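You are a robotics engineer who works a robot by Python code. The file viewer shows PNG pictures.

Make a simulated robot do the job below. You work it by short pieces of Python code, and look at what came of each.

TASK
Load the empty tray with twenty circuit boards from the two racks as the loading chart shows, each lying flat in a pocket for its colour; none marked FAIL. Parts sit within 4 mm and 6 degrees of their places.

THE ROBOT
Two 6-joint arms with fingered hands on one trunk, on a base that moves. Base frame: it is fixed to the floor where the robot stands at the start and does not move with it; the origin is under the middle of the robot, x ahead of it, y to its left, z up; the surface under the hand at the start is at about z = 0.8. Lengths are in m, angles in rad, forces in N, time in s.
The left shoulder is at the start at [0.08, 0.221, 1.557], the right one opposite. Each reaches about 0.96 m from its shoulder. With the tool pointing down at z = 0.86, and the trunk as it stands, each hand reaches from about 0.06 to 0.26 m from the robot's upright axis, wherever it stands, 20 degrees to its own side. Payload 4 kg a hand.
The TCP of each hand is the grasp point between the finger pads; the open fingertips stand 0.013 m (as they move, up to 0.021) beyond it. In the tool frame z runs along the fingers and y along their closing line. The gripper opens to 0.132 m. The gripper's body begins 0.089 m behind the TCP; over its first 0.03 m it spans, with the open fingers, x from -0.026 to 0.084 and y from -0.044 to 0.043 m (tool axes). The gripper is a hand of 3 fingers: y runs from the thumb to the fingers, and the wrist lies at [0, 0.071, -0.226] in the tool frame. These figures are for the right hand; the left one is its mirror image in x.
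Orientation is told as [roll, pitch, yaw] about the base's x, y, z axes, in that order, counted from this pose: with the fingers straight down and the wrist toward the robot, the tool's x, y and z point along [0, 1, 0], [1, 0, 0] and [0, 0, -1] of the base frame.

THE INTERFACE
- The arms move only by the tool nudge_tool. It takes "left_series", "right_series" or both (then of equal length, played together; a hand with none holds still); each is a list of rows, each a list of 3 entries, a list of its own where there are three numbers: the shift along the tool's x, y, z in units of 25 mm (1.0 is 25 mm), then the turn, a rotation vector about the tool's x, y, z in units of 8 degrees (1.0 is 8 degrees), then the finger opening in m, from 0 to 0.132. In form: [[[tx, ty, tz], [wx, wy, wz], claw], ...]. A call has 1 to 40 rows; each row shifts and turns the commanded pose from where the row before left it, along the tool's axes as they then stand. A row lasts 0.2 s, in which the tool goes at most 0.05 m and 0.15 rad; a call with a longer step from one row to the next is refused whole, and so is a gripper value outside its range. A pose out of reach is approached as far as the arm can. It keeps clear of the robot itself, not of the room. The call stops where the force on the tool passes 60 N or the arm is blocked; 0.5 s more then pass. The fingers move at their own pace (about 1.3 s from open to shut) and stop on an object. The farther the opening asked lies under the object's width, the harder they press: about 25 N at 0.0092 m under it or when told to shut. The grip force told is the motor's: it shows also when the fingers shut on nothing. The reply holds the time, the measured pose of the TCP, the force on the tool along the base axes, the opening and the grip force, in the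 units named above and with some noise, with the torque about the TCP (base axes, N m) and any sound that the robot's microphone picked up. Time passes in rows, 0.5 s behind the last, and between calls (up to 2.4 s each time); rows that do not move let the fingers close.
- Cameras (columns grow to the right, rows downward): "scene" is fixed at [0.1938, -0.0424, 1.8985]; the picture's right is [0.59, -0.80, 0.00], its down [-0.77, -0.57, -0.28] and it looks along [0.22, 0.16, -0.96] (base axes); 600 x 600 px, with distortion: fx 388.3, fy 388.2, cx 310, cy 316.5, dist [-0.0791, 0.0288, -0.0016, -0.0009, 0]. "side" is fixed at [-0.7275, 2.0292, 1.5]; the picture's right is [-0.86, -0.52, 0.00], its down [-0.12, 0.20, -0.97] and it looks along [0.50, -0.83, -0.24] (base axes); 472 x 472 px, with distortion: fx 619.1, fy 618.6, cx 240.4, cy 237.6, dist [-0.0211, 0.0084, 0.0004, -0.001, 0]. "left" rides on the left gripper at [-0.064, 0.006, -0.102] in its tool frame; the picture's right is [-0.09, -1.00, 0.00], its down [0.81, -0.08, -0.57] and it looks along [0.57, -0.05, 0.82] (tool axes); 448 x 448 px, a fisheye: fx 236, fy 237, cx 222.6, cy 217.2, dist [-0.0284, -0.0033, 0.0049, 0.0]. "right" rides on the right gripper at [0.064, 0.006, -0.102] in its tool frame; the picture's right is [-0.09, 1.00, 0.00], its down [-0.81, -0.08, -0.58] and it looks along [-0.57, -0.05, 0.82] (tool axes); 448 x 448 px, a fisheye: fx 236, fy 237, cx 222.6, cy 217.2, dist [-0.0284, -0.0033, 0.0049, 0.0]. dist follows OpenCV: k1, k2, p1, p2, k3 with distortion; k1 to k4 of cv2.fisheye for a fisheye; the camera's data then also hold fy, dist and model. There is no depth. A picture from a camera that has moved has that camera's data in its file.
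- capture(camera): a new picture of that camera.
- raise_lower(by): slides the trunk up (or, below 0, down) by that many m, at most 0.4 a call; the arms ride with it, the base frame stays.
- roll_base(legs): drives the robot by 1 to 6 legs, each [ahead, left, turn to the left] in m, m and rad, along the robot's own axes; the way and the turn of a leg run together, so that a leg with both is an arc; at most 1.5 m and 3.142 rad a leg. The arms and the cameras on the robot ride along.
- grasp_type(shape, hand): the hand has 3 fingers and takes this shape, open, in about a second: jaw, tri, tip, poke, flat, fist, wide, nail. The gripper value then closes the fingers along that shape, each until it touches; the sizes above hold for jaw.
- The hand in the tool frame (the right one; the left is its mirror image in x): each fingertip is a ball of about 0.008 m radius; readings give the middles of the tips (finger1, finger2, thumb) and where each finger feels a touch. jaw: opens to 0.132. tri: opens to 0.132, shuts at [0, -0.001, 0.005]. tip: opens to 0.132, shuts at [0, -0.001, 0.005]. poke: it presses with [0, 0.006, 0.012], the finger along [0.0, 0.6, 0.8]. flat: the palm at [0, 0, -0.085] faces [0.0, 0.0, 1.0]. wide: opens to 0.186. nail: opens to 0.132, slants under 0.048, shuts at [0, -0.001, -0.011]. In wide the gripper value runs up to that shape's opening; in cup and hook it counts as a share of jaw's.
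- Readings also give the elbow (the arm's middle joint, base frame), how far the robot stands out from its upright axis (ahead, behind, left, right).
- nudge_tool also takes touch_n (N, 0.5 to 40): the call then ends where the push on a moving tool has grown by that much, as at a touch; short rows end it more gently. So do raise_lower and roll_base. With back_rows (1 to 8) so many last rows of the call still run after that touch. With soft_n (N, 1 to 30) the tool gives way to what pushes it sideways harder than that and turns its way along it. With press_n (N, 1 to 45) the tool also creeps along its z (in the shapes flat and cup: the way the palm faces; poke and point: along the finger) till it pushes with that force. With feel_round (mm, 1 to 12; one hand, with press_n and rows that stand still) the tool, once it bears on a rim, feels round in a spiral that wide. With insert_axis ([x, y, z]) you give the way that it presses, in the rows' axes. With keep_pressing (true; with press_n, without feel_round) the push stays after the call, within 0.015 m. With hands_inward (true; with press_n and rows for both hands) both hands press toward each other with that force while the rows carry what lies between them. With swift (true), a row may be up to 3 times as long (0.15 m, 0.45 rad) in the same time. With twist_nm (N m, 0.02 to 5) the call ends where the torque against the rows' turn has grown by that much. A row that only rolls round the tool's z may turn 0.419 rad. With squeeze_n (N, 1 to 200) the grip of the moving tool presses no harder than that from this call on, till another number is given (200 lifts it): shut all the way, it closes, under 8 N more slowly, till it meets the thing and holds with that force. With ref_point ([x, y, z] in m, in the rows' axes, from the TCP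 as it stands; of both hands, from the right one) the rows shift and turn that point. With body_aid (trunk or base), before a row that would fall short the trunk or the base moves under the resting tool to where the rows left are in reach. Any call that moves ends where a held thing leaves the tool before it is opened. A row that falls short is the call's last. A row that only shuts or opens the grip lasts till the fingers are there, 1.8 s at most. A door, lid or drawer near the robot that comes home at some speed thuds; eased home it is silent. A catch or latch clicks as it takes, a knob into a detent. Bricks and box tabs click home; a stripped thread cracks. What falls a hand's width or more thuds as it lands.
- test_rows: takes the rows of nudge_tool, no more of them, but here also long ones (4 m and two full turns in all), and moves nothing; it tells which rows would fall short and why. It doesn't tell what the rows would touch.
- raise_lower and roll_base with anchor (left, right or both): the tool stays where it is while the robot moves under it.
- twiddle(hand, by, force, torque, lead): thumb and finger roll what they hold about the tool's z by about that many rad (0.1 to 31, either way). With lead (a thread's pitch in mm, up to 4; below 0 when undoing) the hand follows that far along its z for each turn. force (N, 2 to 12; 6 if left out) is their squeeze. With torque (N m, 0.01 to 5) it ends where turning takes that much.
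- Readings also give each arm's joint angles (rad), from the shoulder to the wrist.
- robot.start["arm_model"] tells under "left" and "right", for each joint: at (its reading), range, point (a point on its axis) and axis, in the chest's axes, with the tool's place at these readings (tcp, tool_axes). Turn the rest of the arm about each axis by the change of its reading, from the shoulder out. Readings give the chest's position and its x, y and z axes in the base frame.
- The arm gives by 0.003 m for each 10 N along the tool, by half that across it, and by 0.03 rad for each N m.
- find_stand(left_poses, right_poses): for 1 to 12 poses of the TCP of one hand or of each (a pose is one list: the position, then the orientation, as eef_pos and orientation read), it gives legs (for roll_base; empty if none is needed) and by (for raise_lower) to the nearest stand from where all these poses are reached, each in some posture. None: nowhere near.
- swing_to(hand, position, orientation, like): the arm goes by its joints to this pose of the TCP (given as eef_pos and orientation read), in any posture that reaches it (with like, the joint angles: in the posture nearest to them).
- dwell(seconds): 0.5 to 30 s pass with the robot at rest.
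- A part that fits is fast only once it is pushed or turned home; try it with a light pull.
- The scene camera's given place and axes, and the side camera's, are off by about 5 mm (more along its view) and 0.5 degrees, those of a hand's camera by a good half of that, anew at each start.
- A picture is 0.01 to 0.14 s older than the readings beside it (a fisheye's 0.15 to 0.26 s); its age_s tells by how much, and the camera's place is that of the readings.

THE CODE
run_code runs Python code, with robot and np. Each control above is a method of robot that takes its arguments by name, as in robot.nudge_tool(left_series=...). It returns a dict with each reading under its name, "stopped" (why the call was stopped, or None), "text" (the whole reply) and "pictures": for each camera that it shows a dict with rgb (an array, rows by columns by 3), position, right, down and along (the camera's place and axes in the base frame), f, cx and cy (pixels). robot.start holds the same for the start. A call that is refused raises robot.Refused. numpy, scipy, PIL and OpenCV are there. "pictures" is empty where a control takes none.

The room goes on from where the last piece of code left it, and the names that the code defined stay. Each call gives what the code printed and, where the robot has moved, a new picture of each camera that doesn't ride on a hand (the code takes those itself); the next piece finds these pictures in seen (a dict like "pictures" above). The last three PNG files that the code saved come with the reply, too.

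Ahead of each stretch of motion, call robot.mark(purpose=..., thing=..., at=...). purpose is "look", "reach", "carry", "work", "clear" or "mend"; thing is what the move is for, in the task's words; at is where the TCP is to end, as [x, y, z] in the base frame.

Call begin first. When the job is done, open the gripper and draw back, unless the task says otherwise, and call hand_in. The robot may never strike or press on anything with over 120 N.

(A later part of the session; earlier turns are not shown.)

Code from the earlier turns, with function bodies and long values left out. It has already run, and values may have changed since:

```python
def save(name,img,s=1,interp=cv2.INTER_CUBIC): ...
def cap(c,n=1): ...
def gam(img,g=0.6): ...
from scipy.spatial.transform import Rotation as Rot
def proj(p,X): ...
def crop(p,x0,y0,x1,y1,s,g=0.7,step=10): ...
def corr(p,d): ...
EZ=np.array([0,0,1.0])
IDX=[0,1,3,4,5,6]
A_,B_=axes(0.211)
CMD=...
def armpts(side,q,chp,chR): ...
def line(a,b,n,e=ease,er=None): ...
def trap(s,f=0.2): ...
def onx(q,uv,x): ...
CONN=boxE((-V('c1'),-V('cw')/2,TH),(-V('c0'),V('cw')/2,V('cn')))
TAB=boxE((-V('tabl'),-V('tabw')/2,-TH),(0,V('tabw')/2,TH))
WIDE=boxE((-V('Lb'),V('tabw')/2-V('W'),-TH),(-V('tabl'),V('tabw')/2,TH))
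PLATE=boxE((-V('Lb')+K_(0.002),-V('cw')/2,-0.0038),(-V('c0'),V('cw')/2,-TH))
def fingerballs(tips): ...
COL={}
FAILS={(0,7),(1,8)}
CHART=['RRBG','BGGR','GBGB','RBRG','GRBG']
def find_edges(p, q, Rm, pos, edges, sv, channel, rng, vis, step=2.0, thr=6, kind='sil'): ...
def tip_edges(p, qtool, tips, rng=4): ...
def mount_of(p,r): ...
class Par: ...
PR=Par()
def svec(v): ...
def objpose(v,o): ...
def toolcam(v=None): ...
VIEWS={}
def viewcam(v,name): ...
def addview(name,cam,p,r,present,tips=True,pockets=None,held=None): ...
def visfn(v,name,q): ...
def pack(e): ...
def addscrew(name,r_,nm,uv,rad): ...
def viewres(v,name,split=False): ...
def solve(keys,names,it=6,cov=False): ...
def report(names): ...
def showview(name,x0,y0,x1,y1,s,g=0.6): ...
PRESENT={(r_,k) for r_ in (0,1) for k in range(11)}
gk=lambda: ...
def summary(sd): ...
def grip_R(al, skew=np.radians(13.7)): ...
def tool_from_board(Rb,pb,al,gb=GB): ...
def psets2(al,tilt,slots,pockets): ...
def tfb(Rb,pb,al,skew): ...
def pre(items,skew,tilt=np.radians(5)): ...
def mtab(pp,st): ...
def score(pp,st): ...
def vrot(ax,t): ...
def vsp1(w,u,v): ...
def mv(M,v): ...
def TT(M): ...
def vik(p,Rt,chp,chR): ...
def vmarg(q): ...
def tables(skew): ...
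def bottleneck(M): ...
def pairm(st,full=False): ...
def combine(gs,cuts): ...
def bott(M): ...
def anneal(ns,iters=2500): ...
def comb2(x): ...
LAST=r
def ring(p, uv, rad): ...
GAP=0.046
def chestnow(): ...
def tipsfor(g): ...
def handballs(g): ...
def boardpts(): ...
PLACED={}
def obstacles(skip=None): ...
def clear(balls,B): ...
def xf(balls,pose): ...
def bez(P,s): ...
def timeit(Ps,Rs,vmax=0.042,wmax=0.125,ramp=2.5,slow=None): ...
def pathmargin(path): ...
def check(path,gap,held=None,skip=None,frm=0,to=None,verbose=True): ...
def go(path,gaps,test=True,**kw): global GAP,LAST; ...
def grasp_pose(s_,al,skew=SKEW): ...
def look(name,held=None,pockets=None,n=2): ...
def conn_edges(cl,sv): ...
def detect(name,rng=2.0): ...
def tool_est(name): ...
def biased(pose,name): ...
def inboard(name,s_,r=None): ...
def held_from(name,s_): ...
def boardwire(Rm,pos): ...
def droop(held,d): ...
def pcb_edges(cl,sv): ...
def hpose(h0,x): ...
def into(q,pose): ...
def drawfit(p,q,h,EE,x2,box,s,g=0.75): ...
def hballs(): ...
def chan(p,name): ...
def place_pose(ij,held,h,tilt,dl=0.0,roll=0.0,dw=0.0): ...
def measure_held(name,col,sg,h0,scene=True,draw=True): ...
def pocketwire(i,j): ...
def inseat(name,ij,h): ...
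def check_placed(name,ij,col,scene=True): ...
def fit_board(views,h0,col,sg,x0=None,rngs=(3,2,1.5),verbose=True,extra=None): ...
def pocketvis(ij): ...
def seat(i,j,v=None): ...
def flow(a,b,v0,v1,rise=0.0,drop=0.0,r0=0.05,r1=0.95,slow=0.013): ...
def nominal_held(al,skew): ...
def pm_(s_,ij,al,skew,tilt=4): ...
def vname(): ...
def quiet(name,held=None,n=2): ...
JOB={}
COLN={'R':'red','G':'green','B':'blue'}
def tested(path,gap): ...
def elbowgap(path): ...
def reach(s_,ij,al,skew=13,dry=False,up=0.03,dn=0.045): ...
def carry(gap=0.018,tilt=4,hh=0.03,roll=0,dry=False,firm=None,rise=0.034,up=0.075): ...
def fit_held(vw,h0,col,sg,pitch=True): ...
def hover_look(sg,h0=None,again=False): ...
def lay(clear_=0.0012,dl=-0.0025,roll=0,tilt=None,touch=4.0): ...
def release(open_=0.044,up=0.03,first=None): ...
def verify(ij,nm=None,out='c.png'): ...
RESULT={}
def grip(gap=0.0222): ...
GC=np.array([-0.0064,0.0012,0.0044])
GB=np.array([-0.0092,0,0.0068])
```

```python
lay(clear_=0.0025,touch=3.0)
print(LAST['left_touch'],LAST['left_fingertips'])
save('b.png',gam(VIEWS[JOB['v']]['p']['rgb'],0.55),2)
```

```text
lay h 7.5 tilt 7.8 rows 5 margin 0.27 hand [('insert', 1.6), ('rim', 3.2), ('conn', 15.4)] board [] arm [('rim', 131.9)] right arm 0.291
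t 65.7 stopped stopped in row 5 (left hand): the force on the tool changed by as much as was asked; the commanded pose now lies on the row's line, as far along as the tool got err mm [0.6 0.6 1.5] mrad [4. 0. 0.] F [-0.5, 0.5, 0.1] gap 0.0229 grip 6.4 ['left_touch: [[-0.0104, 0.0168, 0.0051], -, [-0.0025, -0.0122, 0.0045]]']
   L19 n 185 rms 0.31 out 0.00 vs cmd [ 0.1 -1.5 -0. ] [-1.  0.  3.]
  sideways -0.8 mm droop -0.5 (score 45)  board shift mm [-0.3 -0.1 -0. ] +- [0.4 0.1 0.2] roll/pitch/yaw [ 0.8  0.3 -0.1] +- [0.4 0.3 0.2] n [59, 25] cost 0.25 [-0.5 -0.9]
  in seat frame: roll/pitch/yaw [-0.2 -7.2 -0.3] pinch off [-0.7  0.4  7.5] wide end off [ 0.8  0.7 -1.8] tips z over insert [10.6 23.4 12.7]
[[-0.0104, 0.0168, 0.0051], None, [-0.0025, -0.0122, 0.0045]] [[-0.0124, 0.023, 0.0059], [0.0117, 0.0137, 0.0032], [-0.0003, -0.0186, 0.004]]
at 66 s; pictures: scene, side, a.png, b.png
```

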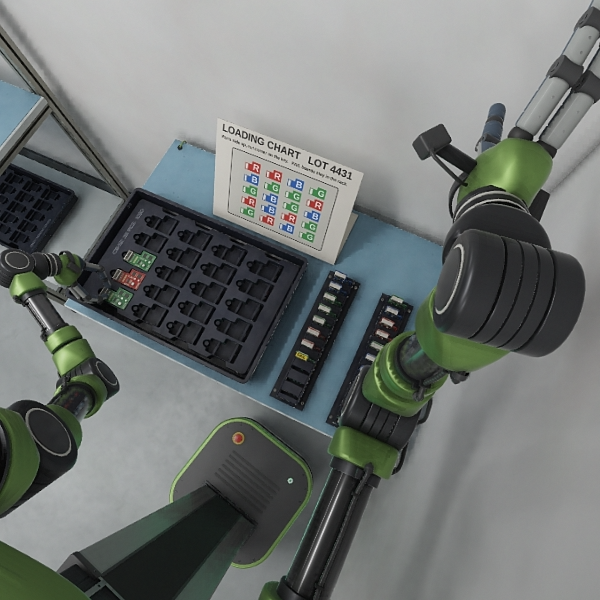

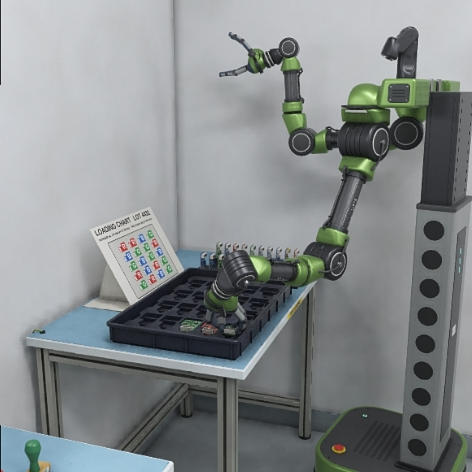

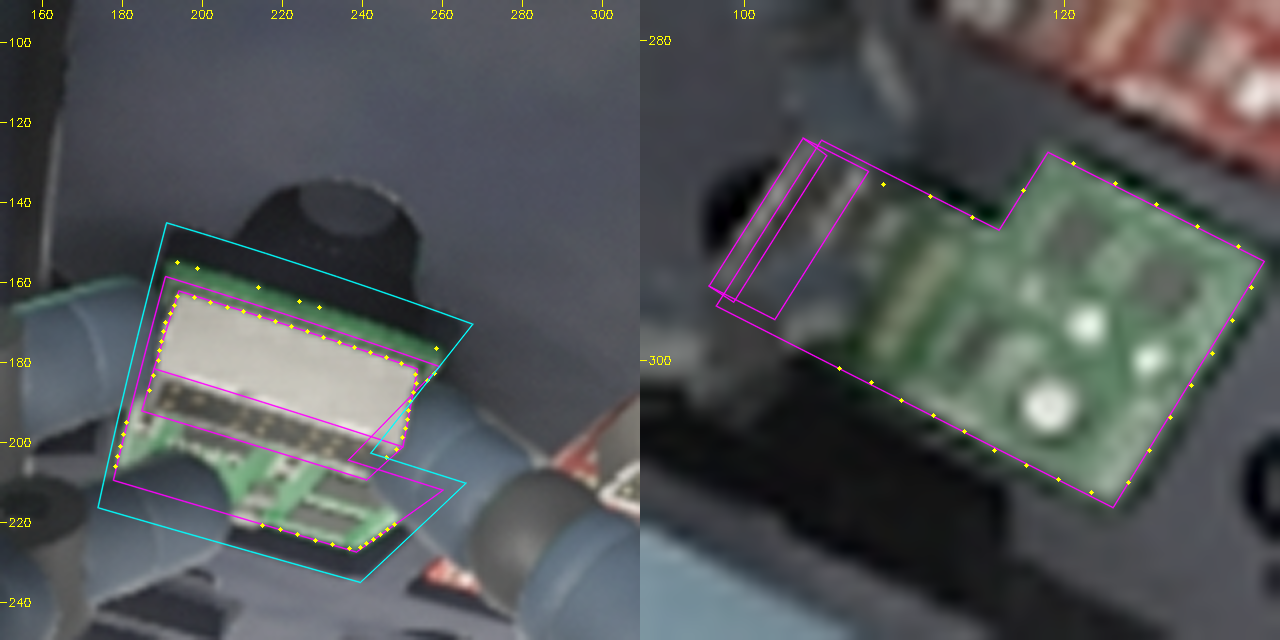

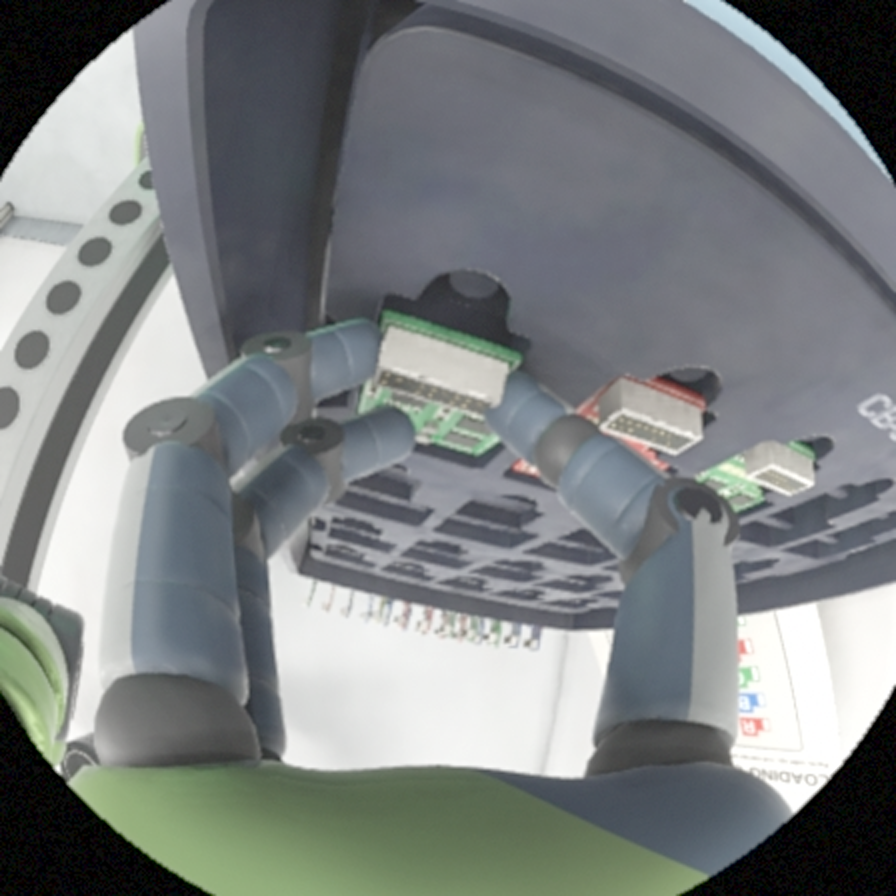

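```python
release(first=0.036)
print(PR.v['tray'])
```

```text
t 67.9 stopped None err mm [-1.2  0.2  1.4] mrad [-0.  1. -0.] F [0.2, -1.0, 0.4] gap 0.043 grip 0.1 []
   L20 n 251 rms 0.31 out 0.00 vs cmd [-0.4 -0.8 -0.4] [0. 2. 3.]
  board shift mm [ 2.1  1.  -1.1] +- [0.3 0.1 0.3] roll/pitch/yaw [-0.3  0.5  1. ] +- [0.5 0.2 0.2] n [78, 25] cost 0.23 [ 0.  -0.2]
[0.1982 0.2288 0.8356 0.2115]
at 68 s; pictures: scene, side, c.png
```

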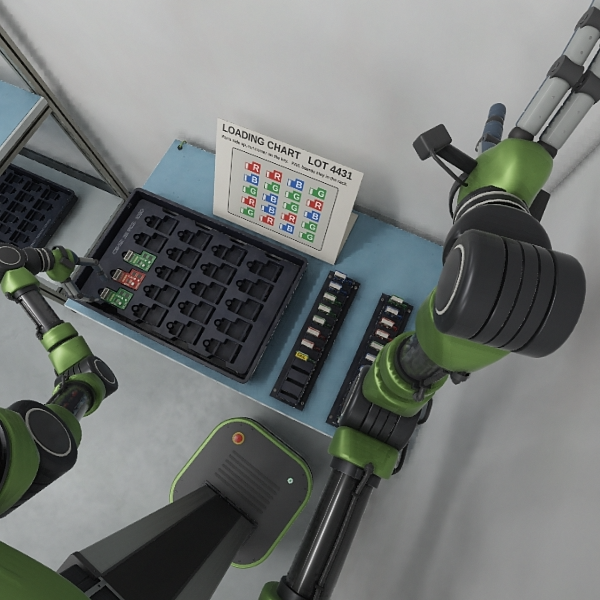

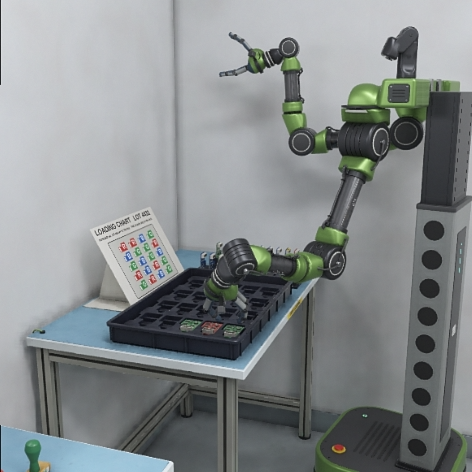

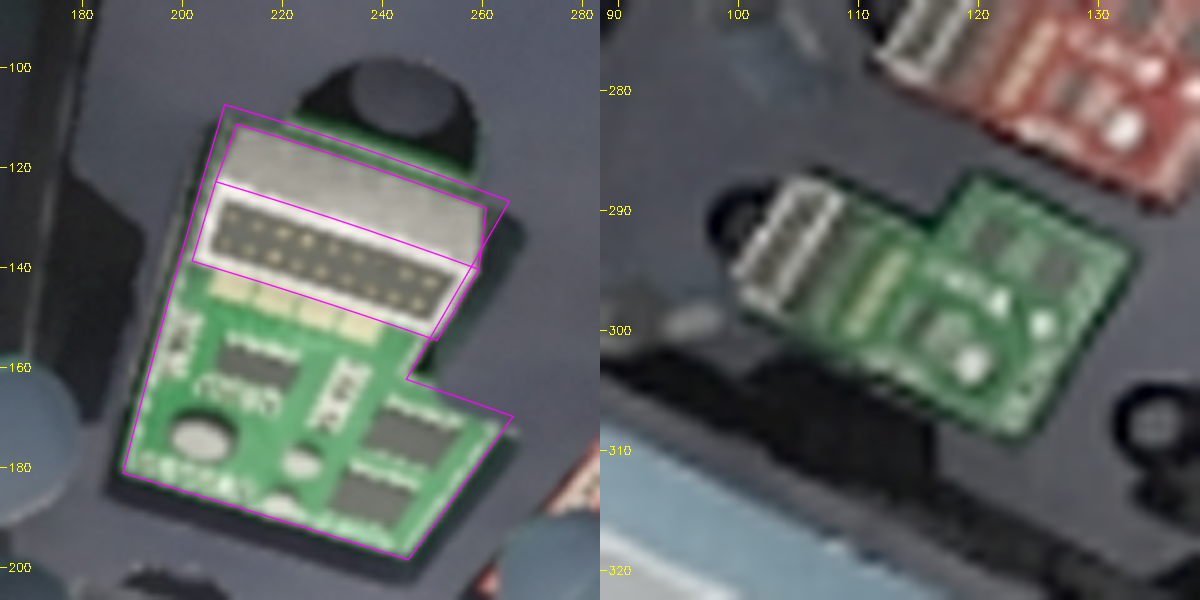

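```python
tc_=toolcam()
print('f2 DIP',onx(tc_,(165.3,217.5),0.0026),VIEWS['L17']['r']['left_fingertips'][1],onx(tc_,(148.8,216.8),0.0026),VIEWS['L6']['r']['left_fingertips'][1],onx(tc_,(131.5,215),0.0026),VIEWS['L4']['r']['left_fingertips'][1])
def nb_clear(al,skew,y2,gcy,gbn,gbl=-0.0092):
    Rg=grip_R(np.radians(al),np.radians(skew)); gc=GC.copy(); gc[1]=gcy; t=np.array([gbl,0,gbn])-Rg@gc
    fb=fingerballs([[-0.0118,0.023,0.005],[0.0116,y2,0.0045],[0,-0.02,0.004]]); hb=np.r_[fb,handballs(0.03)[len(fb):]]; sv=svec(PR.v)
    B=[('n',np.eye(3),np.array([0,0,0.036]),b[0]@sv,b[1]@sv) for b in (CONN,TAB,WIDE,PLATE)]
    return round(clear(xf(hb,(t,Rg)),B)['n']*1000,1)
for al in (56,60,64,68):
    for skew in (13,10,7):
        print(al,skew,[nb_clear(al,skew,y2,0.0,0.0062) for y2 in (0.022,0.019,0.015,0.010)],pm_((0,6),(0,0),al,skew,7),pm_((1,7),(2,1),al,skew,7),pm_((1,7),(1,0),al,skew,7))
```

```text
f2 DIP [ 0.0026  0.0264 -0.0103] [0.0124, 0.0082, 0.0016] [ 0.0026  0.0345 -0.0109] [0.0116, 0.0188, 0.0058] [ 0.0026  0.0435 -0.0106] [0.0113, 0.0321, 0.0055]
56 13 [np.float64(1.0), np.float64(-0.8), np.float64(-3.4), np.float64(-6.4)] (0.3, -1.25) (0.12, 0.07) (0.12, 0.27)
56 10 [np.float64(2.4), np.float64(0.5), np.float64(-2.2), np.float64(-5.2)] (0.34, -1.25) (0.22, 0.12) (0.22, 0.33)
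56 7 [np.float64(3.8), np.float64(1.8), np.float64(-0.9), np.float64(-3.9)] (0.38, -1.25) (0.32, 0.17) (0.32, 0.38)
60 13 [np.float64(1.6), np.float64(-0.3), np.float64(-2.8), np.float64(-5.9)] (0.2, 0.3) (0.02, 0.08) (0.02, 0.27)
60 10 [np.float64(3.0), np.float64(1.0), np.float64(-1.6), np.float64(-4.7)] (0.24, 0.27) (0.13, 0.13) (0.13, 0.32)
60 7 [np.float64(4.2), np.float64(2.3), np.float64(-0.4), np.float64(-3.6)] (0.28, 0.23) (0.24, 0.18) (0.24, 0.38)
64 13 [np.float64(2.2), np.float64(0.2), np.float64(-2.2), np.float64(-5.9)] (0.11, 0.28) (-0.1, 0.09) (-0.1, 0.27)
64 10 [np.float64(3.6), np.float64(1.5), np.float64(-0.9), np.float64(-4.6)] (0.15, 0.35) (0.02, 0.14) (0.02, 0.32)
64 7 [np.float64(3.9), np.float64(2.8), np.float64(0.2), np.float64(-3.4)] (0.18, 0.4) (0.13, 0.19) (0.13, 0.38)
68 13 [np.float64(2.8), np.float64(0.9), np.float64(-2.0), np.float64(-5.7)] (0.03, 0.27) (-0.24, 0.1) (-0.24, 0.27)
68 10 [np.float64(4.0), np.float64(2.2), np.float64(-0.7), np.float64(-4.5)] (0.06, 0.33) (-0.12, 0.15) (-0.12, 0.32)
68 7 [np.float64(3.6), np.float64(3.4), np.float64(0.5), np.float64(-3.2)] (0.09, 0.39) (0.01, 0.2) (0.01, 0.38)
at 68 s; pictures: none, as the robot has not moved
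```

```python
BIAS={'rack':np.array([0.001,-0.0014,0.0016]),'tray':np.array([0.001,-0.001,0.0])}
def gpose(s_,al,skew,gcy,gbn=None):
    Rb,pb=objpose(PR.v,('b',)+s_); Rt=Rb@grip_R(np.radians(al),np.radians(skew)); gc=GC.copy(); gc[1]=gcy; gb=GB.copy()
    if gbn: gb[2]=gbn
    return pb+Rb@gb-Rt@gc,Rt
def cmderr(nm): return tool_est(nm)[0]-CMD['left'][0]
def reach(s_,ij,al,skew=13,dry=False,up=0.03,dn=0.045,gcy=0.0022,gbn=None):
    assert COL[s_]==CHART[ij[0]][ij[1]] and s_ in PRESENT and s_ not in FAILS and ij not in PLACED
    JOB.clear(); JOB.update(s=s_,ij=ij,al=al,skew=skew,col=COL[s_],gcy=gcy,gbn=gbn)
    g=gpose(s_,al,skew,min(gcy,0.0003),gbn); g=(g[0]-BIAS['rack'],g[1]); ok=False
    for bow in (0,0.03,0.06,0.1,0.15,0.2):
        for ex in (0,0.03,0.06):
            path=flow(CMD['left'],g,EZ*(up+ex*0.5)-B_*0.1+A_*bow,EZ*(dn+ex)+B_*0.015+A_*bow*0.25,drop=0.028,r0=0.0,r1=0.93)
            c=check(path,0.046,verbose=False); c2=check(path,0.046,to=len(path)-5,verbose=False)
            if c[1]>0.002 and c2[1]>0.015: break
        if c[0]>-0.01 and c[1]>0.002 and c2[1]>0.012 and c[3]>0.02 and elbowgap(path)>0.125:
            ok,tt=tested(path,0.046)
            if ok: break
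            print('   ',bow,tt[:140])
    print('reach',s_,'bow',bow,ex,end=' '); check(path,0.046); assert ok
    if dry: return path
    robot.mark(purpose='reach',thing='%s circuit board in the %s rack'%(COLN[COL[s_]],['left','right'][s_[0]]),at=g[0].tolist())
    r=go(path,0.046,test=False); assert not r['stopped']
    nm=vname(); quiet(nm); JOB['v']=nm; print('   tips in board',inboard(nm,s_).tolist()); BIAS['rack']=0.5*BIAS['rack']+0.4*cmderr(nm)
def grip(gap=0.0222,**kw):
    s_=JOB['s']; g=biased(gpose(s_,JOB['al'],JOB['skew'],JOB['gcy'],JOB['gbn']),JOB['v']); d=g[0]-CMD['left'][0]; assert np.linalg.norm(d)<0.007
    r=go([g,g,g],[0.040,0.033,gap],test=False,**kw); assert not r['stopped']
    nm=vname(); PRESENT.discard(s_); h0=nominal_held(JOB['al'],JOB['skew']); p=quiet(nm,held=h0)
    h0=held_from(nm,s_); vw=[(p,toolcam(),fingerballs(LAST['left_fingertips']),0)]
    h,x,EE,sd=fit_held(vw,h0,JOB['col'],np.r_[0.001,0.0015,0.001,np.radians([1.5,0.7,1.5])],pitch=False)
    tb_=(np.array(LAST['left_fingertips'])-h[1])@h[0]*1000; print('   tips in board',tb_.round(1).tolist())
    save('b.png',drawfit(p,vw[0][1],h,EE[0],x[6:8],np.array([110,110,320,290]),3))
    # once free of the slot the board swings back about two thirds of its lean
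    h=hpose(h,np.r_[0,-0.0003*np.degrees(x[5]),0,0,0,-0.65*x[5]]); JOB['h']=droop(h,np.radians(4))
    t=r.get('left_touch'); assert t is not None and t[0] is not None and t[2] is not None
    assert 3<tb_[0,2]<12 and 3<tb_[2,2]<12.5 and -15<tb_[0,0]<-3.5 and -15<tb_[2,0]<-3.5
reach((0,6),(0,0),60,skew=10,gcy=-0.001,gbn=0.0062)
grip(0.018,squeeze_n=2.5); print(LAST['left_fingertips'])
```

```text
reach (0, 6) bow 0.06 0 rows 22 margin 0.21 hand [('(0, 6)', 5.5), ('(0, 7)', 11.1), ('rack', 15.2)] board [] arm [('rim', 74.6)] right arm 0.259
t 72.9 stopped None err mm [ 0.6 -0.7  2.8] mrad [-8.  2.  5.] F [0.4, -1.4, -0.8] gap 0.0448 grip 0.0 []
   L21 n 352 rms 0.31 out 0.01 vs cmd [ 1.6 -2.   2.6] [-9.  0.  5.]
   tips in board [[-8.0, 31.8, 5.1], [-29.3, 27.6, 18.1], [-8.6, -31.8, 6.2]]
t 74.6 stopped None err mm [ 2.2 -1.9  2.3] mrad [-8.  2. -1.] F [0.7, 0.1, 1.3] gap 0.0259 grip 2.2 ['left_touch: [[-0.0121, 0.016, 0.0082], -, [-0.0007, -0.0154, 0.0048]]']
   L22 n 315 rms 0.28 out 0.01 vs cmd [ 1.5 -1.6  2.4] [-7.  0.  0.]
  sideways 1.5 mm  board shift mm [-0.3 -0.1 -0.2] +- [0.3 0.1 0.2] roll/pitch/yaw [-0.3  0.1  0. ] +- [0.4 0.5 0.4] n [69] cost 0.27 []
   tips in board [[-7.6, 23.4, 7.4], [-27.6, 16.9, 18.0], [-11.5, -21.7, 8.7]]
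[[-0.0118, 0.0226, 0.0045], [0.0116, 0.0204, 0.0051], [0.0005, -0.021, 0.0042]]
at 75 s; pictures: scene, side, b.png
```

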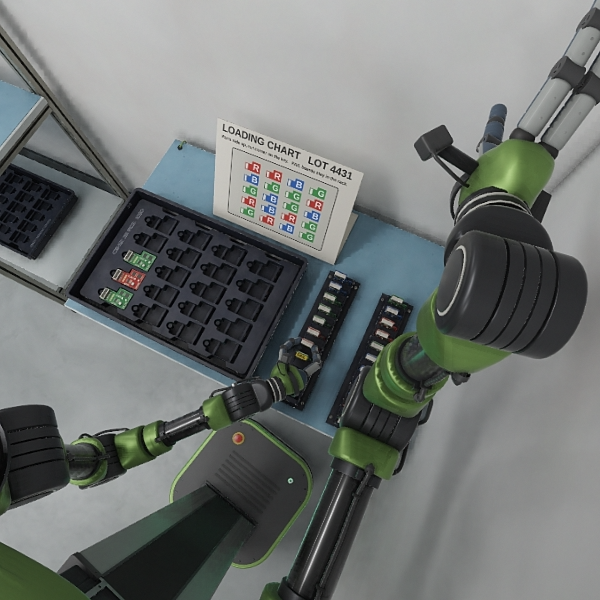

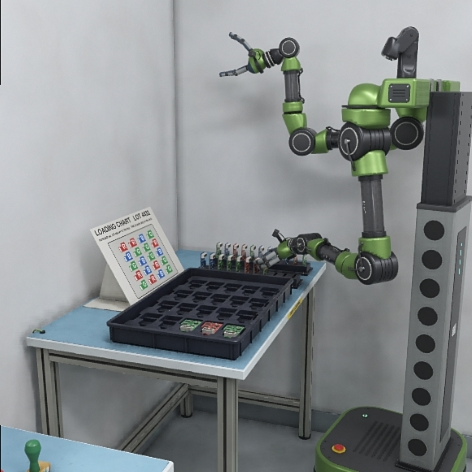

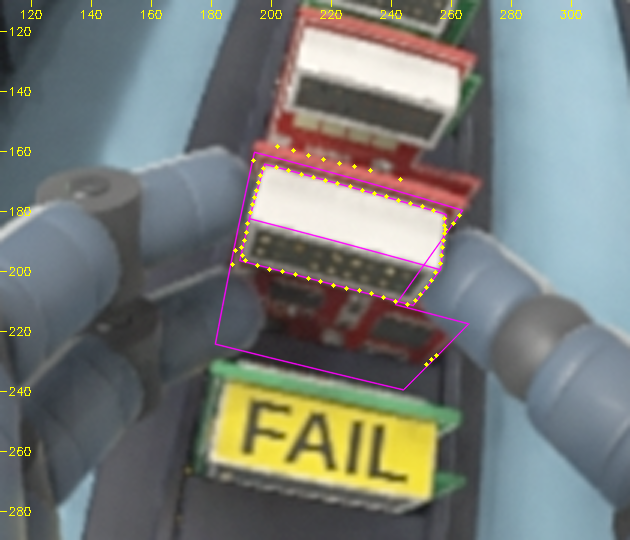

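```python
def carry(gap=0.015,tilt=7,hh=0.03,dry=False,rise=0.034,up=0.075,first=None,sq=7.0):
    ij=JOB['ij']; h=JOB['h']; hv=place_pose(ij,h,hh,np.radians(tilt),dl=-0.003); hv=(hv[0]-BIAS['tray'],hv[1]); ok=False; start=CMD['left']
    if first:
        top=(start[0]+EZ*first,start[1]); p1=line(start,top,6,lambda s:trap(s,0.25)); CMD['left']=top; rise=0.0; up=0.06
    try:
        for bow in (0,0.03,0.06,0.1,0.15,0.2):
            for ex in (0,0.03,0.06,0.09,0.12):
                path=flow(CMD['left'],hv,EZ*(up+ex),EZ*(0.035+ex*0.3)-B_*0.06+A_*bow,rise=rise,r0=0.02,r1=0.93,slow=0.013); f0=0 if first else 5
                h_=droop(h,np.radians(-4)); c=check(path,0.026,h_,frm=f0,verbose=False); c3=check(path,0.026,droop(h,np.radians(6)),frm=f0+2,verbose=False)
                if c[2]>0.012 and c3[2]>0.005 and c[1]>0.01: break
            if c[0]>-0.01 and c[1]>0.008 and c[2]>0.008 and c3[2]>0.003 and c[3]>0.02 and elbowgap(path)>0.125:
                CMD['left'],keep=start,CMD['left']; ok,tt=tested((p1 if first else [])+path,gap); CMD['left']=keep
                if ok: break
                print('   ',bow,tt[:140])
        print('carry bow',bow,ex,end=' '); check(path,0.026,h,frm=f0)
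    finally: CMD['left']=start
    assert ok
    if dry: return path
    robot.mark(purpose='carry',thing='%s circuit board to its pocket (row %d, column %d of the chart)'%(COLN[JOB['col']],ij[0]+1,ij[1]+1),at=place_pose(ij,h,0.008,np.radians(7))[0].tolist())
    if first:
        r=go(p1,GAP,test=False); assert not r['stopped'] and r['left_touch'][0] is not None
    r=go(path,gap,test=False,squeeze_n=sq); assert not r['stopped']
    hover_look(np.r_[0.0015,0.0015,0.0012,np.radians([2.5,4,2.5])]); BIAS['tray']=0.5*BIAS['tray']+0.3*cmderr(JOB['v'])
carry(first=0.05)
```

```text
carry bow 0 0.06 rows 20 margin 0.15 hand [('(0, 7)', 20.6), ('insert', 24.7), ('rim', 30.9)] board [('(0, 5)', 14.4), ('insert', 16.1), ('rack', 20.6)] arm [('rim', 116.2)] right arm 0.227
t 76.2 stopped None err mm [-1.8  0.4  3.4] mrad [-8.  2. -1.] F [-0.9, -0.6, 0.0] gap 0.0256 grip 2.5 ['left_touch: [[-0.0116, 0.0161, 0.0067], -, [-0.0018, -0.0142, 0.0051]]']
t 81.7 stopped None err mm [-1.7 -2.1  1.3] mrad [-4.  2.  2.] F [0.0, 0.2, 0.1] gap 0.0243 grip 2.9 ['left_touch: [[-0.0097, 0.0151, 0.0057], -, [-0.0026, -0.0152, 0.005]]']
   L23 n 182 rms 0.37 out 0.00 vs cmd [-1.5 -2.1 -0. ] [-4.  3.  5.]
  sideways 1.0 mm droop 1.5 (score 49)  board shift mm [0.1 0.  0.2] +- [0.4 0.1 0.2] roll/pitch/yaw [-2.1 -0.8 -0.1] +- [0.4 0.2 0.3] n [64, 24] cost 0.29 [-0.1 -0.7]
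  in seat frame: roll/pitch/yaw [-2.2 -9.2 -0.3] pinch off [-4.   3.5 29.3] wide end off [-1.9  3.5 17.4] tips z over insert [32.  42.2 34.8]
at 82 s; pictures: scene, side, a.png
```

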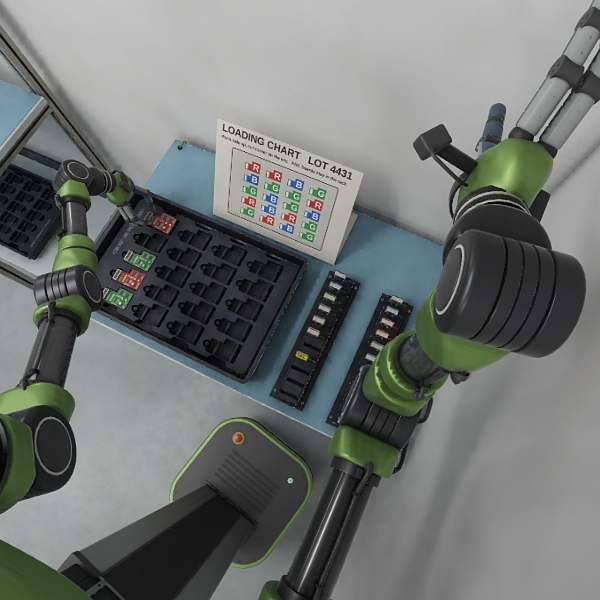

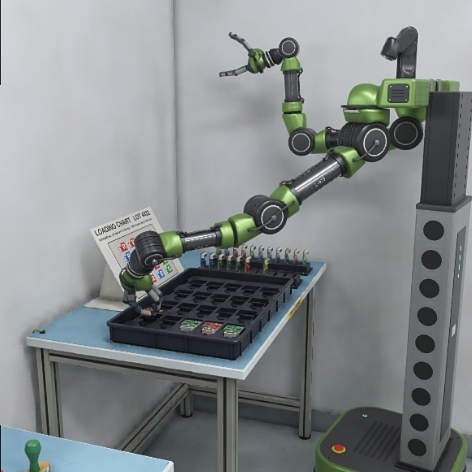

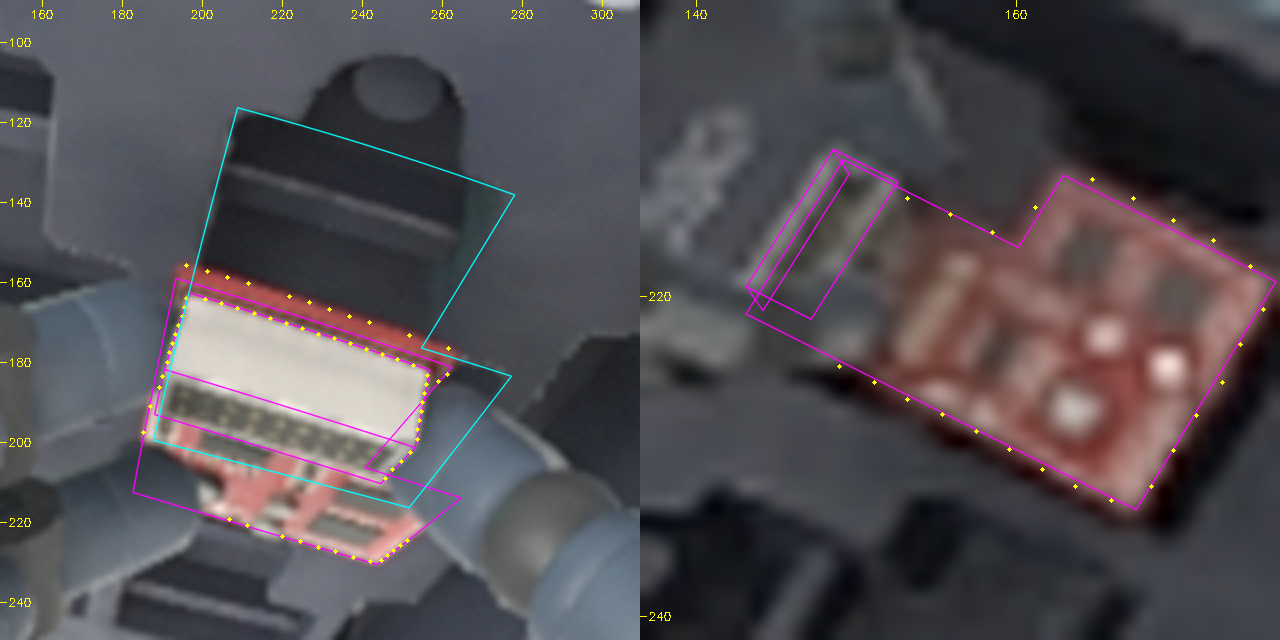

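```python
def state():
    pe,Re=tool_est(JOB['v']); Rs,ps=seat(*JOB['ij']); h=JOB['h']; Rb=Rs.T@Re@h[0]; pb=Rs.T@(Re@h[1]+pe-ps)
    return np.degrees(Rot.from_matrix(Rb).as_rotvec()),(pb+Rb@GB-GB)*1000,(pb+Rb@[-0.083,0,0]+[0.083,0,0])*1000
def lay(clear_=0.003,dl=-0.0032,dw=-0.0004,touch=3.0):
    ij=JOB['ij']; h=JOB['h']; tips=np.array(LAST['left_fingertips']); gap=GAP
    tg=place_pose(ij,h,0.006,np.radians(7),dl=dl); z=(tips@tg[1].T+tg[0])[:,2]-PR.v['tray'][2]-[0.0082,0.0082,0.0091]
    hh=float(np.clip(0.006+clear_-z.min(),0.006,0.009)); tl=np.degrees(hh/0.062)+0.6
    tg=biased(place_pose(ij,h,hh,np.radians(tl),dl=dl,dw=dw),JOB['v'])
    mid=biased(place_pose(ij,h,hh+0.013,np.radians(tl+0.3),dl=dl,dw=dw),JOB['v'])
    path=line(CMD['left'],mid,2,lambda s:s)+line(mid,tg,3,lambda s:s); print('lay h %.1f tilt %.1f'%(hh*1000,tl),end=' '); c=check(path,0.026); assert c[1]>-0.001
    r=go(path,gap,touch_n=touch)
    hover_look(np.r_[0.0008,0.001,0.0008,np.radians([1.5,2,1.5])])
    ang,pin,wid=state()
    good=abs(pin[1])<2.0 and abs(wid[1])<2.1 and -5.3<pin[0]<0.6 and -3.8<wid[0]<2.3 and wid[2]<2.6 and pin[2]<11.5 and abs(ang[0])<3.5
    print('GOOD' if good else 'NOT GOOD'); return good
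if lay(): release()
```

```text
lay h 7.7 tilt 7.8 rows 5 margin -1.25 hand [('insert', 2.8), ('rim', 12.4), ('table', 35.4)] board [] arm [('rim', -59.2)] right arm 0.291
left hand would fall short: row 2, 4 (row 2: the arm is stretched; short by 0.004 m and 0.017 rad; the last pose is in reach with the trunk moved by -0.05 m; with body_aid the robot looks for a place from which the rows are in reach)
left fingertips at the last pose, as now bent (base frame): [[0.363, 0.71, 0.847], [0.375, 0.692, 0.858], [0.406, 0.717, 0.848]]
Traceback (most recent call last):
  File "code65", line 17, in <module>
    if lay(): release()
       ~~~^^
  File "code65", line 12, in lay
    r=go(path,gap,touch_n=touch)
  File "code37", line 92, in go
    if 'every row' not in tt: print(tt); raise RuntimeError('out of reach')
                                         ^^^^^^^^^^^^^^^^^^^^^^^^^^^^^^^^^^
RuntimeError: out of reach
at 82 s; pictures: scene, side
```

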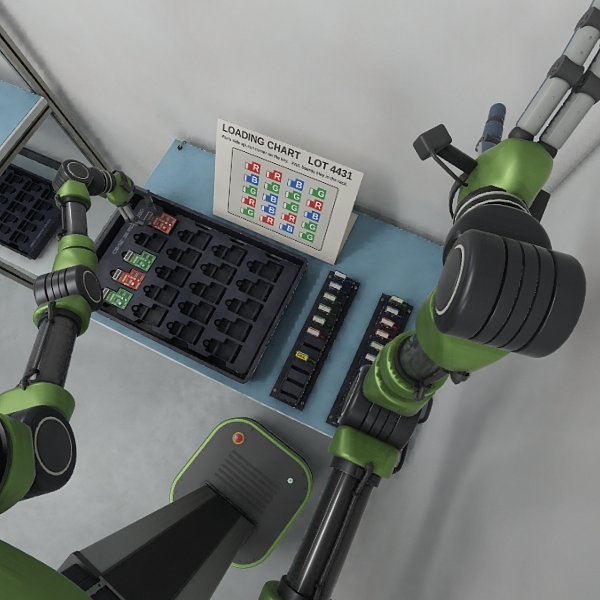

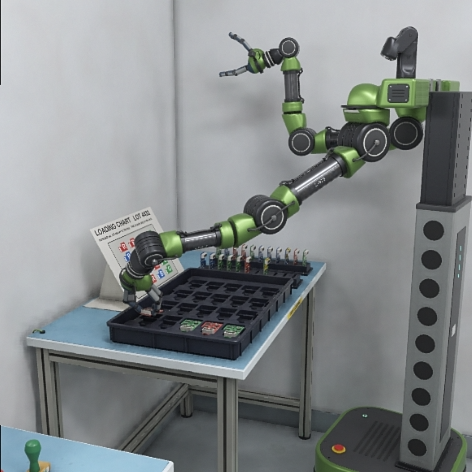

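```python
print(LAST['left_joint angles'],LAST['trunk travel left (down, up)'])
for tl in (8,9.2,10.5):
    for ro in (0,-1.2,-2.2):
        tg=biased(place_pose(JOB['ij'],JOB['h'],0.008,np.radians(tl),dl=-0.0032,dw=-0.0004,roll=np.radians(ro)),JOB['v'])
        path=line(CMD['left'],tg,4,lambda s:s); m,q=pathmargin(path); print(tl,ro,q[-1][IDX].round(2),tested(path,GAP)[0])
```

```text
[0.939, 0.918, 0.0, 0.565, 0.691, -1.204, 2.597] [-0.607, 0.233]
8 0 [ 0.93  1.07 -1.    0.73 -1.06  2.5 ] False
8 -1.2 [ 0.93  1.06 -1.    0.75 -1.06  2.47] False
8 -2.2 [ 0.93  1.06 -1.    0.77 -1.05  2.45] False
9.2 0 [ 0.92  1.07 -1.    0.71 -1.05  2.5 ] False
9.2 -1.2 [ 0.92  1.06 -1.    0.74 -1.04  2.47] False
9.2 -2.2 [ 0.93  1.06 -1.    0.75 -1.04  2.45] False
10.5 0 [ 0.91  1.07 -1.    0.7  -1.03  2.5 ] False
10.5 -1.2 [ 0.92  1.06 -1.    0.72 -1.02  2.47] True
10.5 -2.2 [ 0.92  1.06 -1.    0.74 -1.02  2.45] True
at 82 s; pictures: scene, side
```

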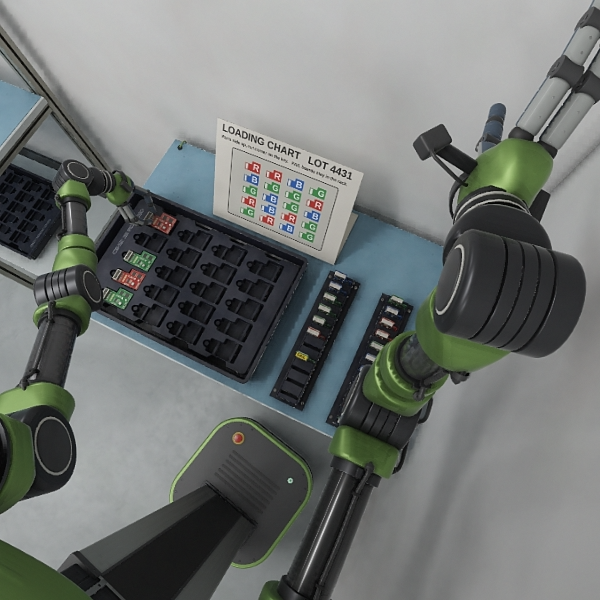

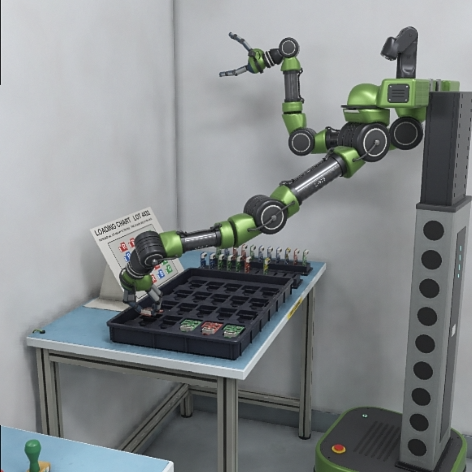

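```python
tg=biased(place_pose(JOB['ij'],JOB['h'],0.029,np.radians(8.5),dl=-0.0032,dw=-0.0004,roll=np.radians(-0.8)),JOB['v'])
path=line(CMD['left'],tg,2,lambda s:s); print(pathmargin(path)[1][-1][IDX].round(2))
r=go(path,GAP); print(r['left_joint angles'],r['trunk travel left (down, up)'])
hover_look(np.r_[0.0008,0.001,0.0008,np.radians([1.5,2,1.5])])
```

```text
[ 0.93  1.09 -1.    0.73 -1.07  2.5 ]
t 82.9 stopped None err mm [-0.6 -0.   0.3] mrad [-4.  1.  4.] F [-0.3, 0.0, 0.0] gap 0.0243 grip 3.8 ['left_touch: [[-0.0099, 0.015, 0.0065], -, [-0.0025, -0.0149, 0.0044]]']
[0.934, 1.033, 0.0, 0.33, 0.709, -1.124, 2.543] [-0.607, 0.233]
   L24 n 173 rms 0.35 out 0.01 vs cmd [ 0.2 -1.1  0. ] [-4.  1.  6.]
  sideways 0.0 mm droop 0.0 (score 52)  board shift mm [ 0.  -0.   0.1] +- [0.3 0.1 0.2] roll/pitch/yaw [-0.3 -0.2  0. ] +- [0.4 0.2 0.3] n [63, 24] cost 0.28 [-0.1 -0.5]
  in seat frame: roll/pitch/yaw [-0.9 -8.7  0. ] pinch off [-2.6 -2.2 29.1] wide end off [-0.7 -2.5 17.9] tips z over insert [32.2 42.5 34. ]
at 83 s; pictures: scene, side, a.png
```

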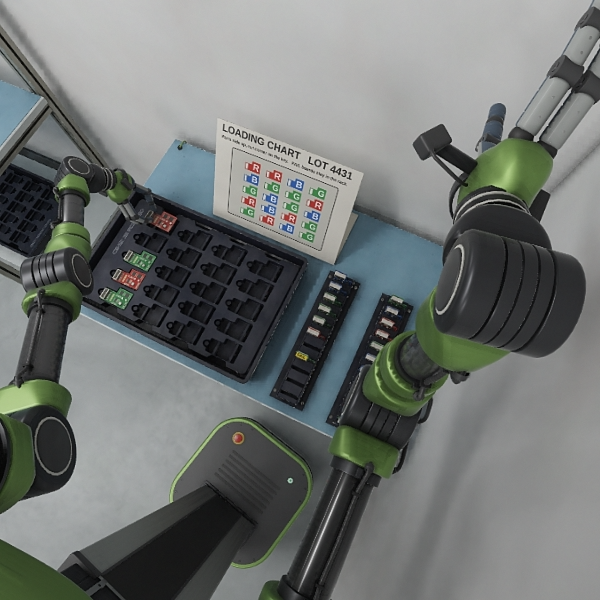

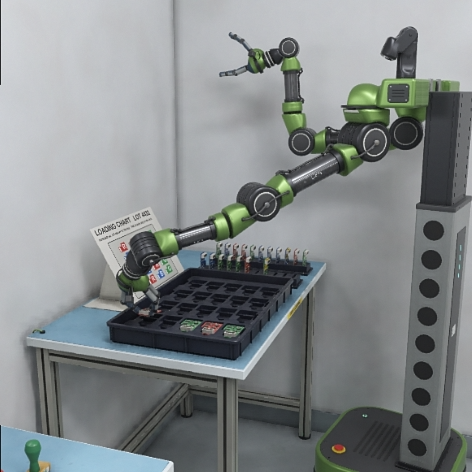

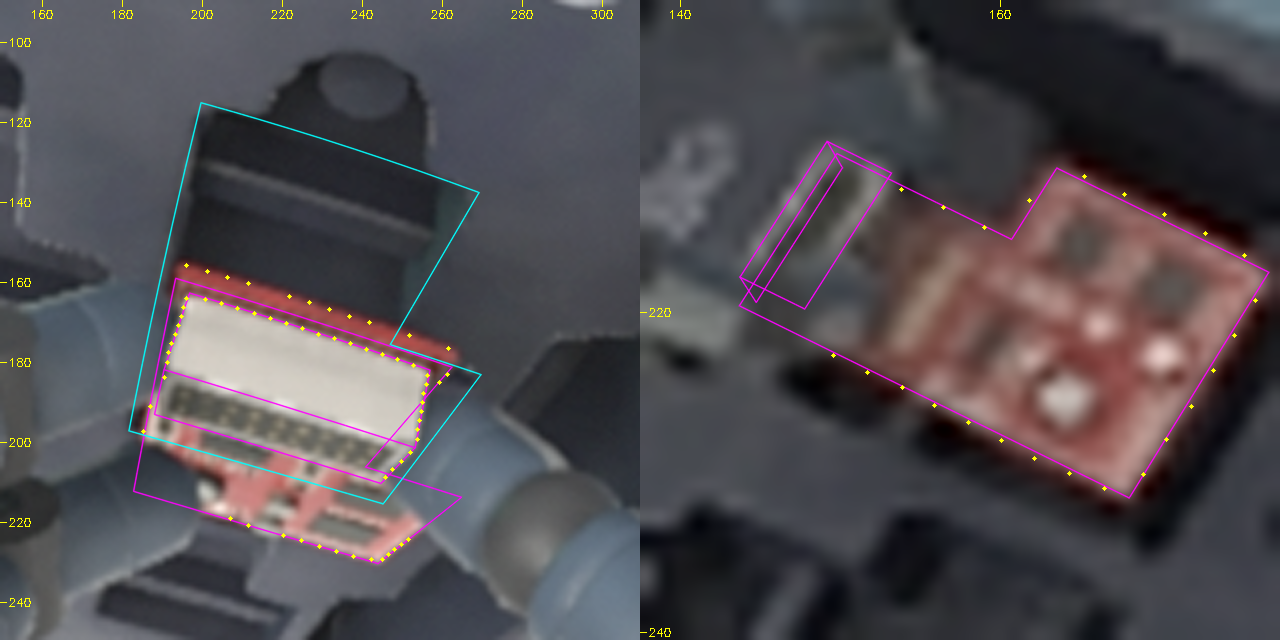

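```python
c=CMD['left']; tg=(c[0]-A_*0.0020-B_*0.0005,c[1])
r=go([tg],GAP)
hover_look(np.r_[0.0008,0.001,0.0008,np.radians([1.5,2,1.5])])
ang,pin,wid=state()
if abs(pin[1])<1.4 and abs(wid[1])<1.5:
    by=-(pin[2]-8.0)/1000
    r=robot.raise_lower(by=by,touch_n=3.0); dz=r['trunk travel left (down, up)'][1]-LAST['trunk travel left (down, up)'][1]; print(r['stopped'],by,dz,r['left_contact_force']); LAST=r
    CMD['left']=(CMD['left'][0]-EZ*dz,CMD['left'][1]); TRUNKDOWN=dz
    hover_look(np.r_[0.0008,0.001,0.0008,np.radians([1.5,2,1.5])])
```

```text
t 83.7 stopped None err mm [-0.4 -1.5  0.2] mrad [-4.  1.  4.] F [-0.8, 0.1, 0.3] gap 0.0243 grip 2.7 ['left_touch: [[-0.0104, 0.0147, 0.0063], -, [-0.0019, -0.0148, 0.0053]]']
   L25 n 186 rms 0.40 out 0.01 vs cmd [ 0.5 -0.4 -0.7] [-3.  2.  6.]
  sideways 0.2 mm droop 0.0 (score 53)  board shift mm [-0. -0.  0.] +- [0.3 0.1 0.2] roll/pitch/yaw [-0.3 -0.1 -0.1] +- [0.4 0.2 0.3] n [62, 23] cost 0.27 [ 0.1 -0.5]
  in seat frame: roll/pitch/yaw [-0.9 -8.9 -0. ] pinch off [-2.4 -0.6 28.4] wide end off [-0.4 -0.8 16.9] tips z over insert [31.5 41.7 33.3]
None -0.020400877460710377 0.02099999999999999 [0.2, -0.3, 0.0]
   L26 n 158 rms 0.42 out 0.02 vs cmd [ 1.1 -0.6  0.4] [-4.  2.  5.]
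  sideways 0.0 mm droop -0.5 (score 56)  board shift mm [-0.2 -0.  -0.1] +- [0.3 0.1 0.2] roll/pitch/yaw [0.5 0.  0. ] +- [0.4 0.2 0.3] n [62, 24] cost 0.23 [-0.2 -0.8]
  in seat frame: roll/pitch/yaw [-1.  -8.2 -0. ] pinch off [-2.8 -1.2  8.6] wide end off [-1.1 -1.3 -2. ] tips z over insert [11.6 21.9 13.5]
at 86 s; pictures: scene, side, a.png
```

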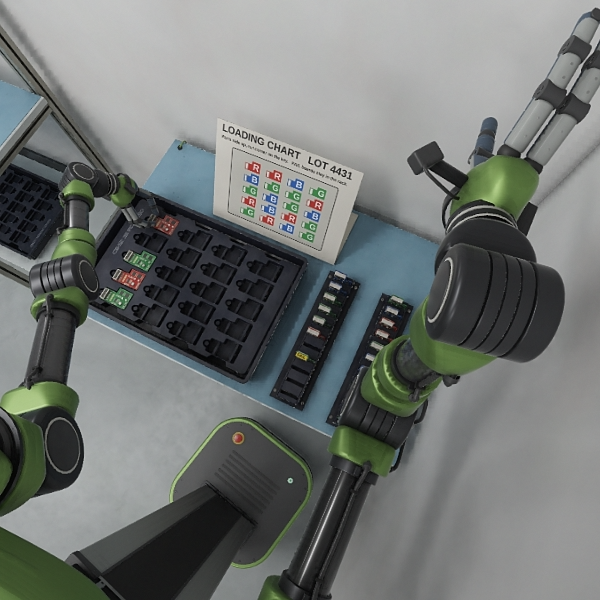

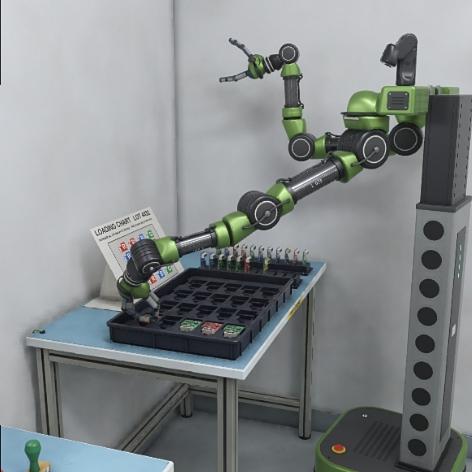

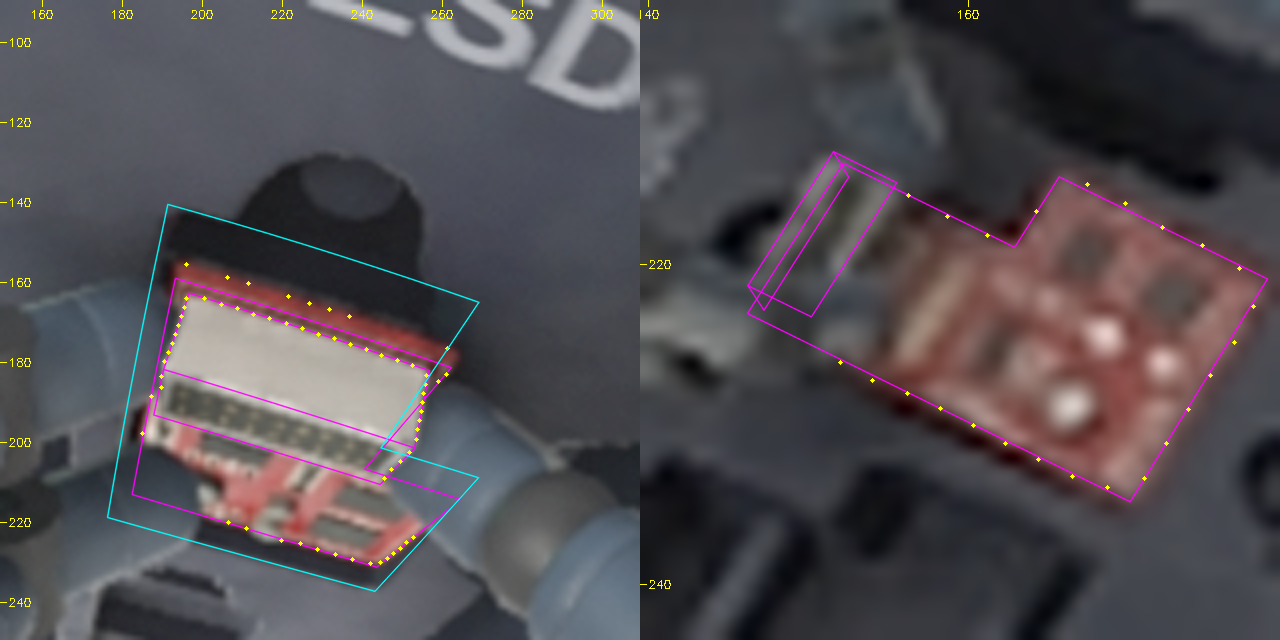

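```python
def pm2(s_,ij,al,skew,dz,tilt=2.5):
    g=gpose(s_,al,skew,0.002); h=nominal_held(al,skew); cp_,cR=chestnow(); cp_=cp_+EZ*dz
    f=lambda ps:round(float(vmarg(vik(np.array([p for p,_ in ps]),np.array([R_ for _,R_ in ps]),cp_,cR)).min()),2)
    return f([g,(g[0]+EZ*0.06,g[1])]),f([place_pose(ij,h,x,np.radians(tilt)) for x in (0.008,0.04)])
for dz in (0.021,0.03,0.04):
    print(dz)
    for s_,ij,als,sk in [((0,5),(4,1),(52,56),12),((1,10),(1,1),(40,44),11),((1,9),(0,1),(42,46,50),11),((1,7),(1,0),(58,60),10),((1,7),(2,1),(58,60),10),((1,6),(3,1),(50,55),11),((1,5),(2,1),(50,55),11),((1,5),(1,0),(55,60),11)]:
        print('  ',s_,ij,[(al,pm2(s_,ij,al,sk,dz)) for al in als])
```

```text
0.021
   (0, 5) (4, 1) [(52, (0.42, 0.17)), (56, (0.33, 0.19))]
   (1, 10) (1, 1) [(40, (0.12, 0.11)), (44, (0.08, 0.1))]
   (1, 9) (0, 1) [(42, (0.19, 0.18)), (46, (0.15, 0.15)), (50, (0.09, 0.13))]
   (1, 7) (1, 0) [(58, (0.18, 0.35)), (60, (0.13, 0.34))]
   (1, 7) (2, 1) [(58, (0.18, 0.12)), (60, (0.13, 0.13))]
   (1, 6) (3, 1) [(50, (0.4, 0.12)), (55, (0.31, 0.14))]
   (1, 5) (2, 1) [(50, (0.47, 0.1)), (55, (0.38, 0.1))]
   (1, 5) (1, 0) [(55, (0.38, 0.34)), (60, (0.3, 0.32))]
0.03
   (0, 5) (4, 1) [(52, (0.4, 0.19)), (56, (0.3, 0.21))]
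   (1, 10) (1, 1) [(40, (0.1, 0.13)), (44, (0.06, 0.12))]
   (1, 9) (0, 1) [(42, (0.18, 0.21)), (46, (0.13, 0.17)), (50, (0.07, 0.15))]
   (1, 7) (1, 0) [(58, (0.15, 0.37)), (60, (0.09, 0.36))]
   (1, 7) (2, 1) [(58, (0.15, 0.14)), (60, (0.09, 0.14))]
   (1, 6) (3, 1) [(50, (0.38, 0.14)), (55, (0.28, 0.16))]
   (1, 5) (2, 1) [(50, (0.44, 0.11)), (55, (0.36, 0.12))]
   (1, 5) (1, 0) [(55, (0.36, 0.36)), (60, (0.26, 0.34))]
0.04
   (0, 5) (4, 1) [(52, (0.37, 0.21)), (56, (0.27, 0.23))]
   (1, 10) (1, 1) [(40, (0.08, 0.16)), (44, (0.03, 0.14))]
   (1, 9) (0, 1) [(42, (0.16, 0.15)), (46, (0.11, 0.2)), (50, (0.04, 0.17))]
   (1, 7) (1, 0) [(58, (0.11, 0.39)), (60, (0.05, 0.38))]
   (1, 7) (2, 1) [(58, (0.11, 0.16)), (60, (0.05, 0.16))]
   (1, 6) (3, 1) [(50, (0.36, 0.16)), (55, (0.25, 0.17))]
   (1, 5) (2, 1) [(50, (0.42, 0.13)), (55, (0.34, 0.14))]
   (1, 5) (1, 0) [(55, (0.34, 0.37)), (60, (0.22, 0.36))]
at 86 s; pictures: none, as the robot has not moved
```

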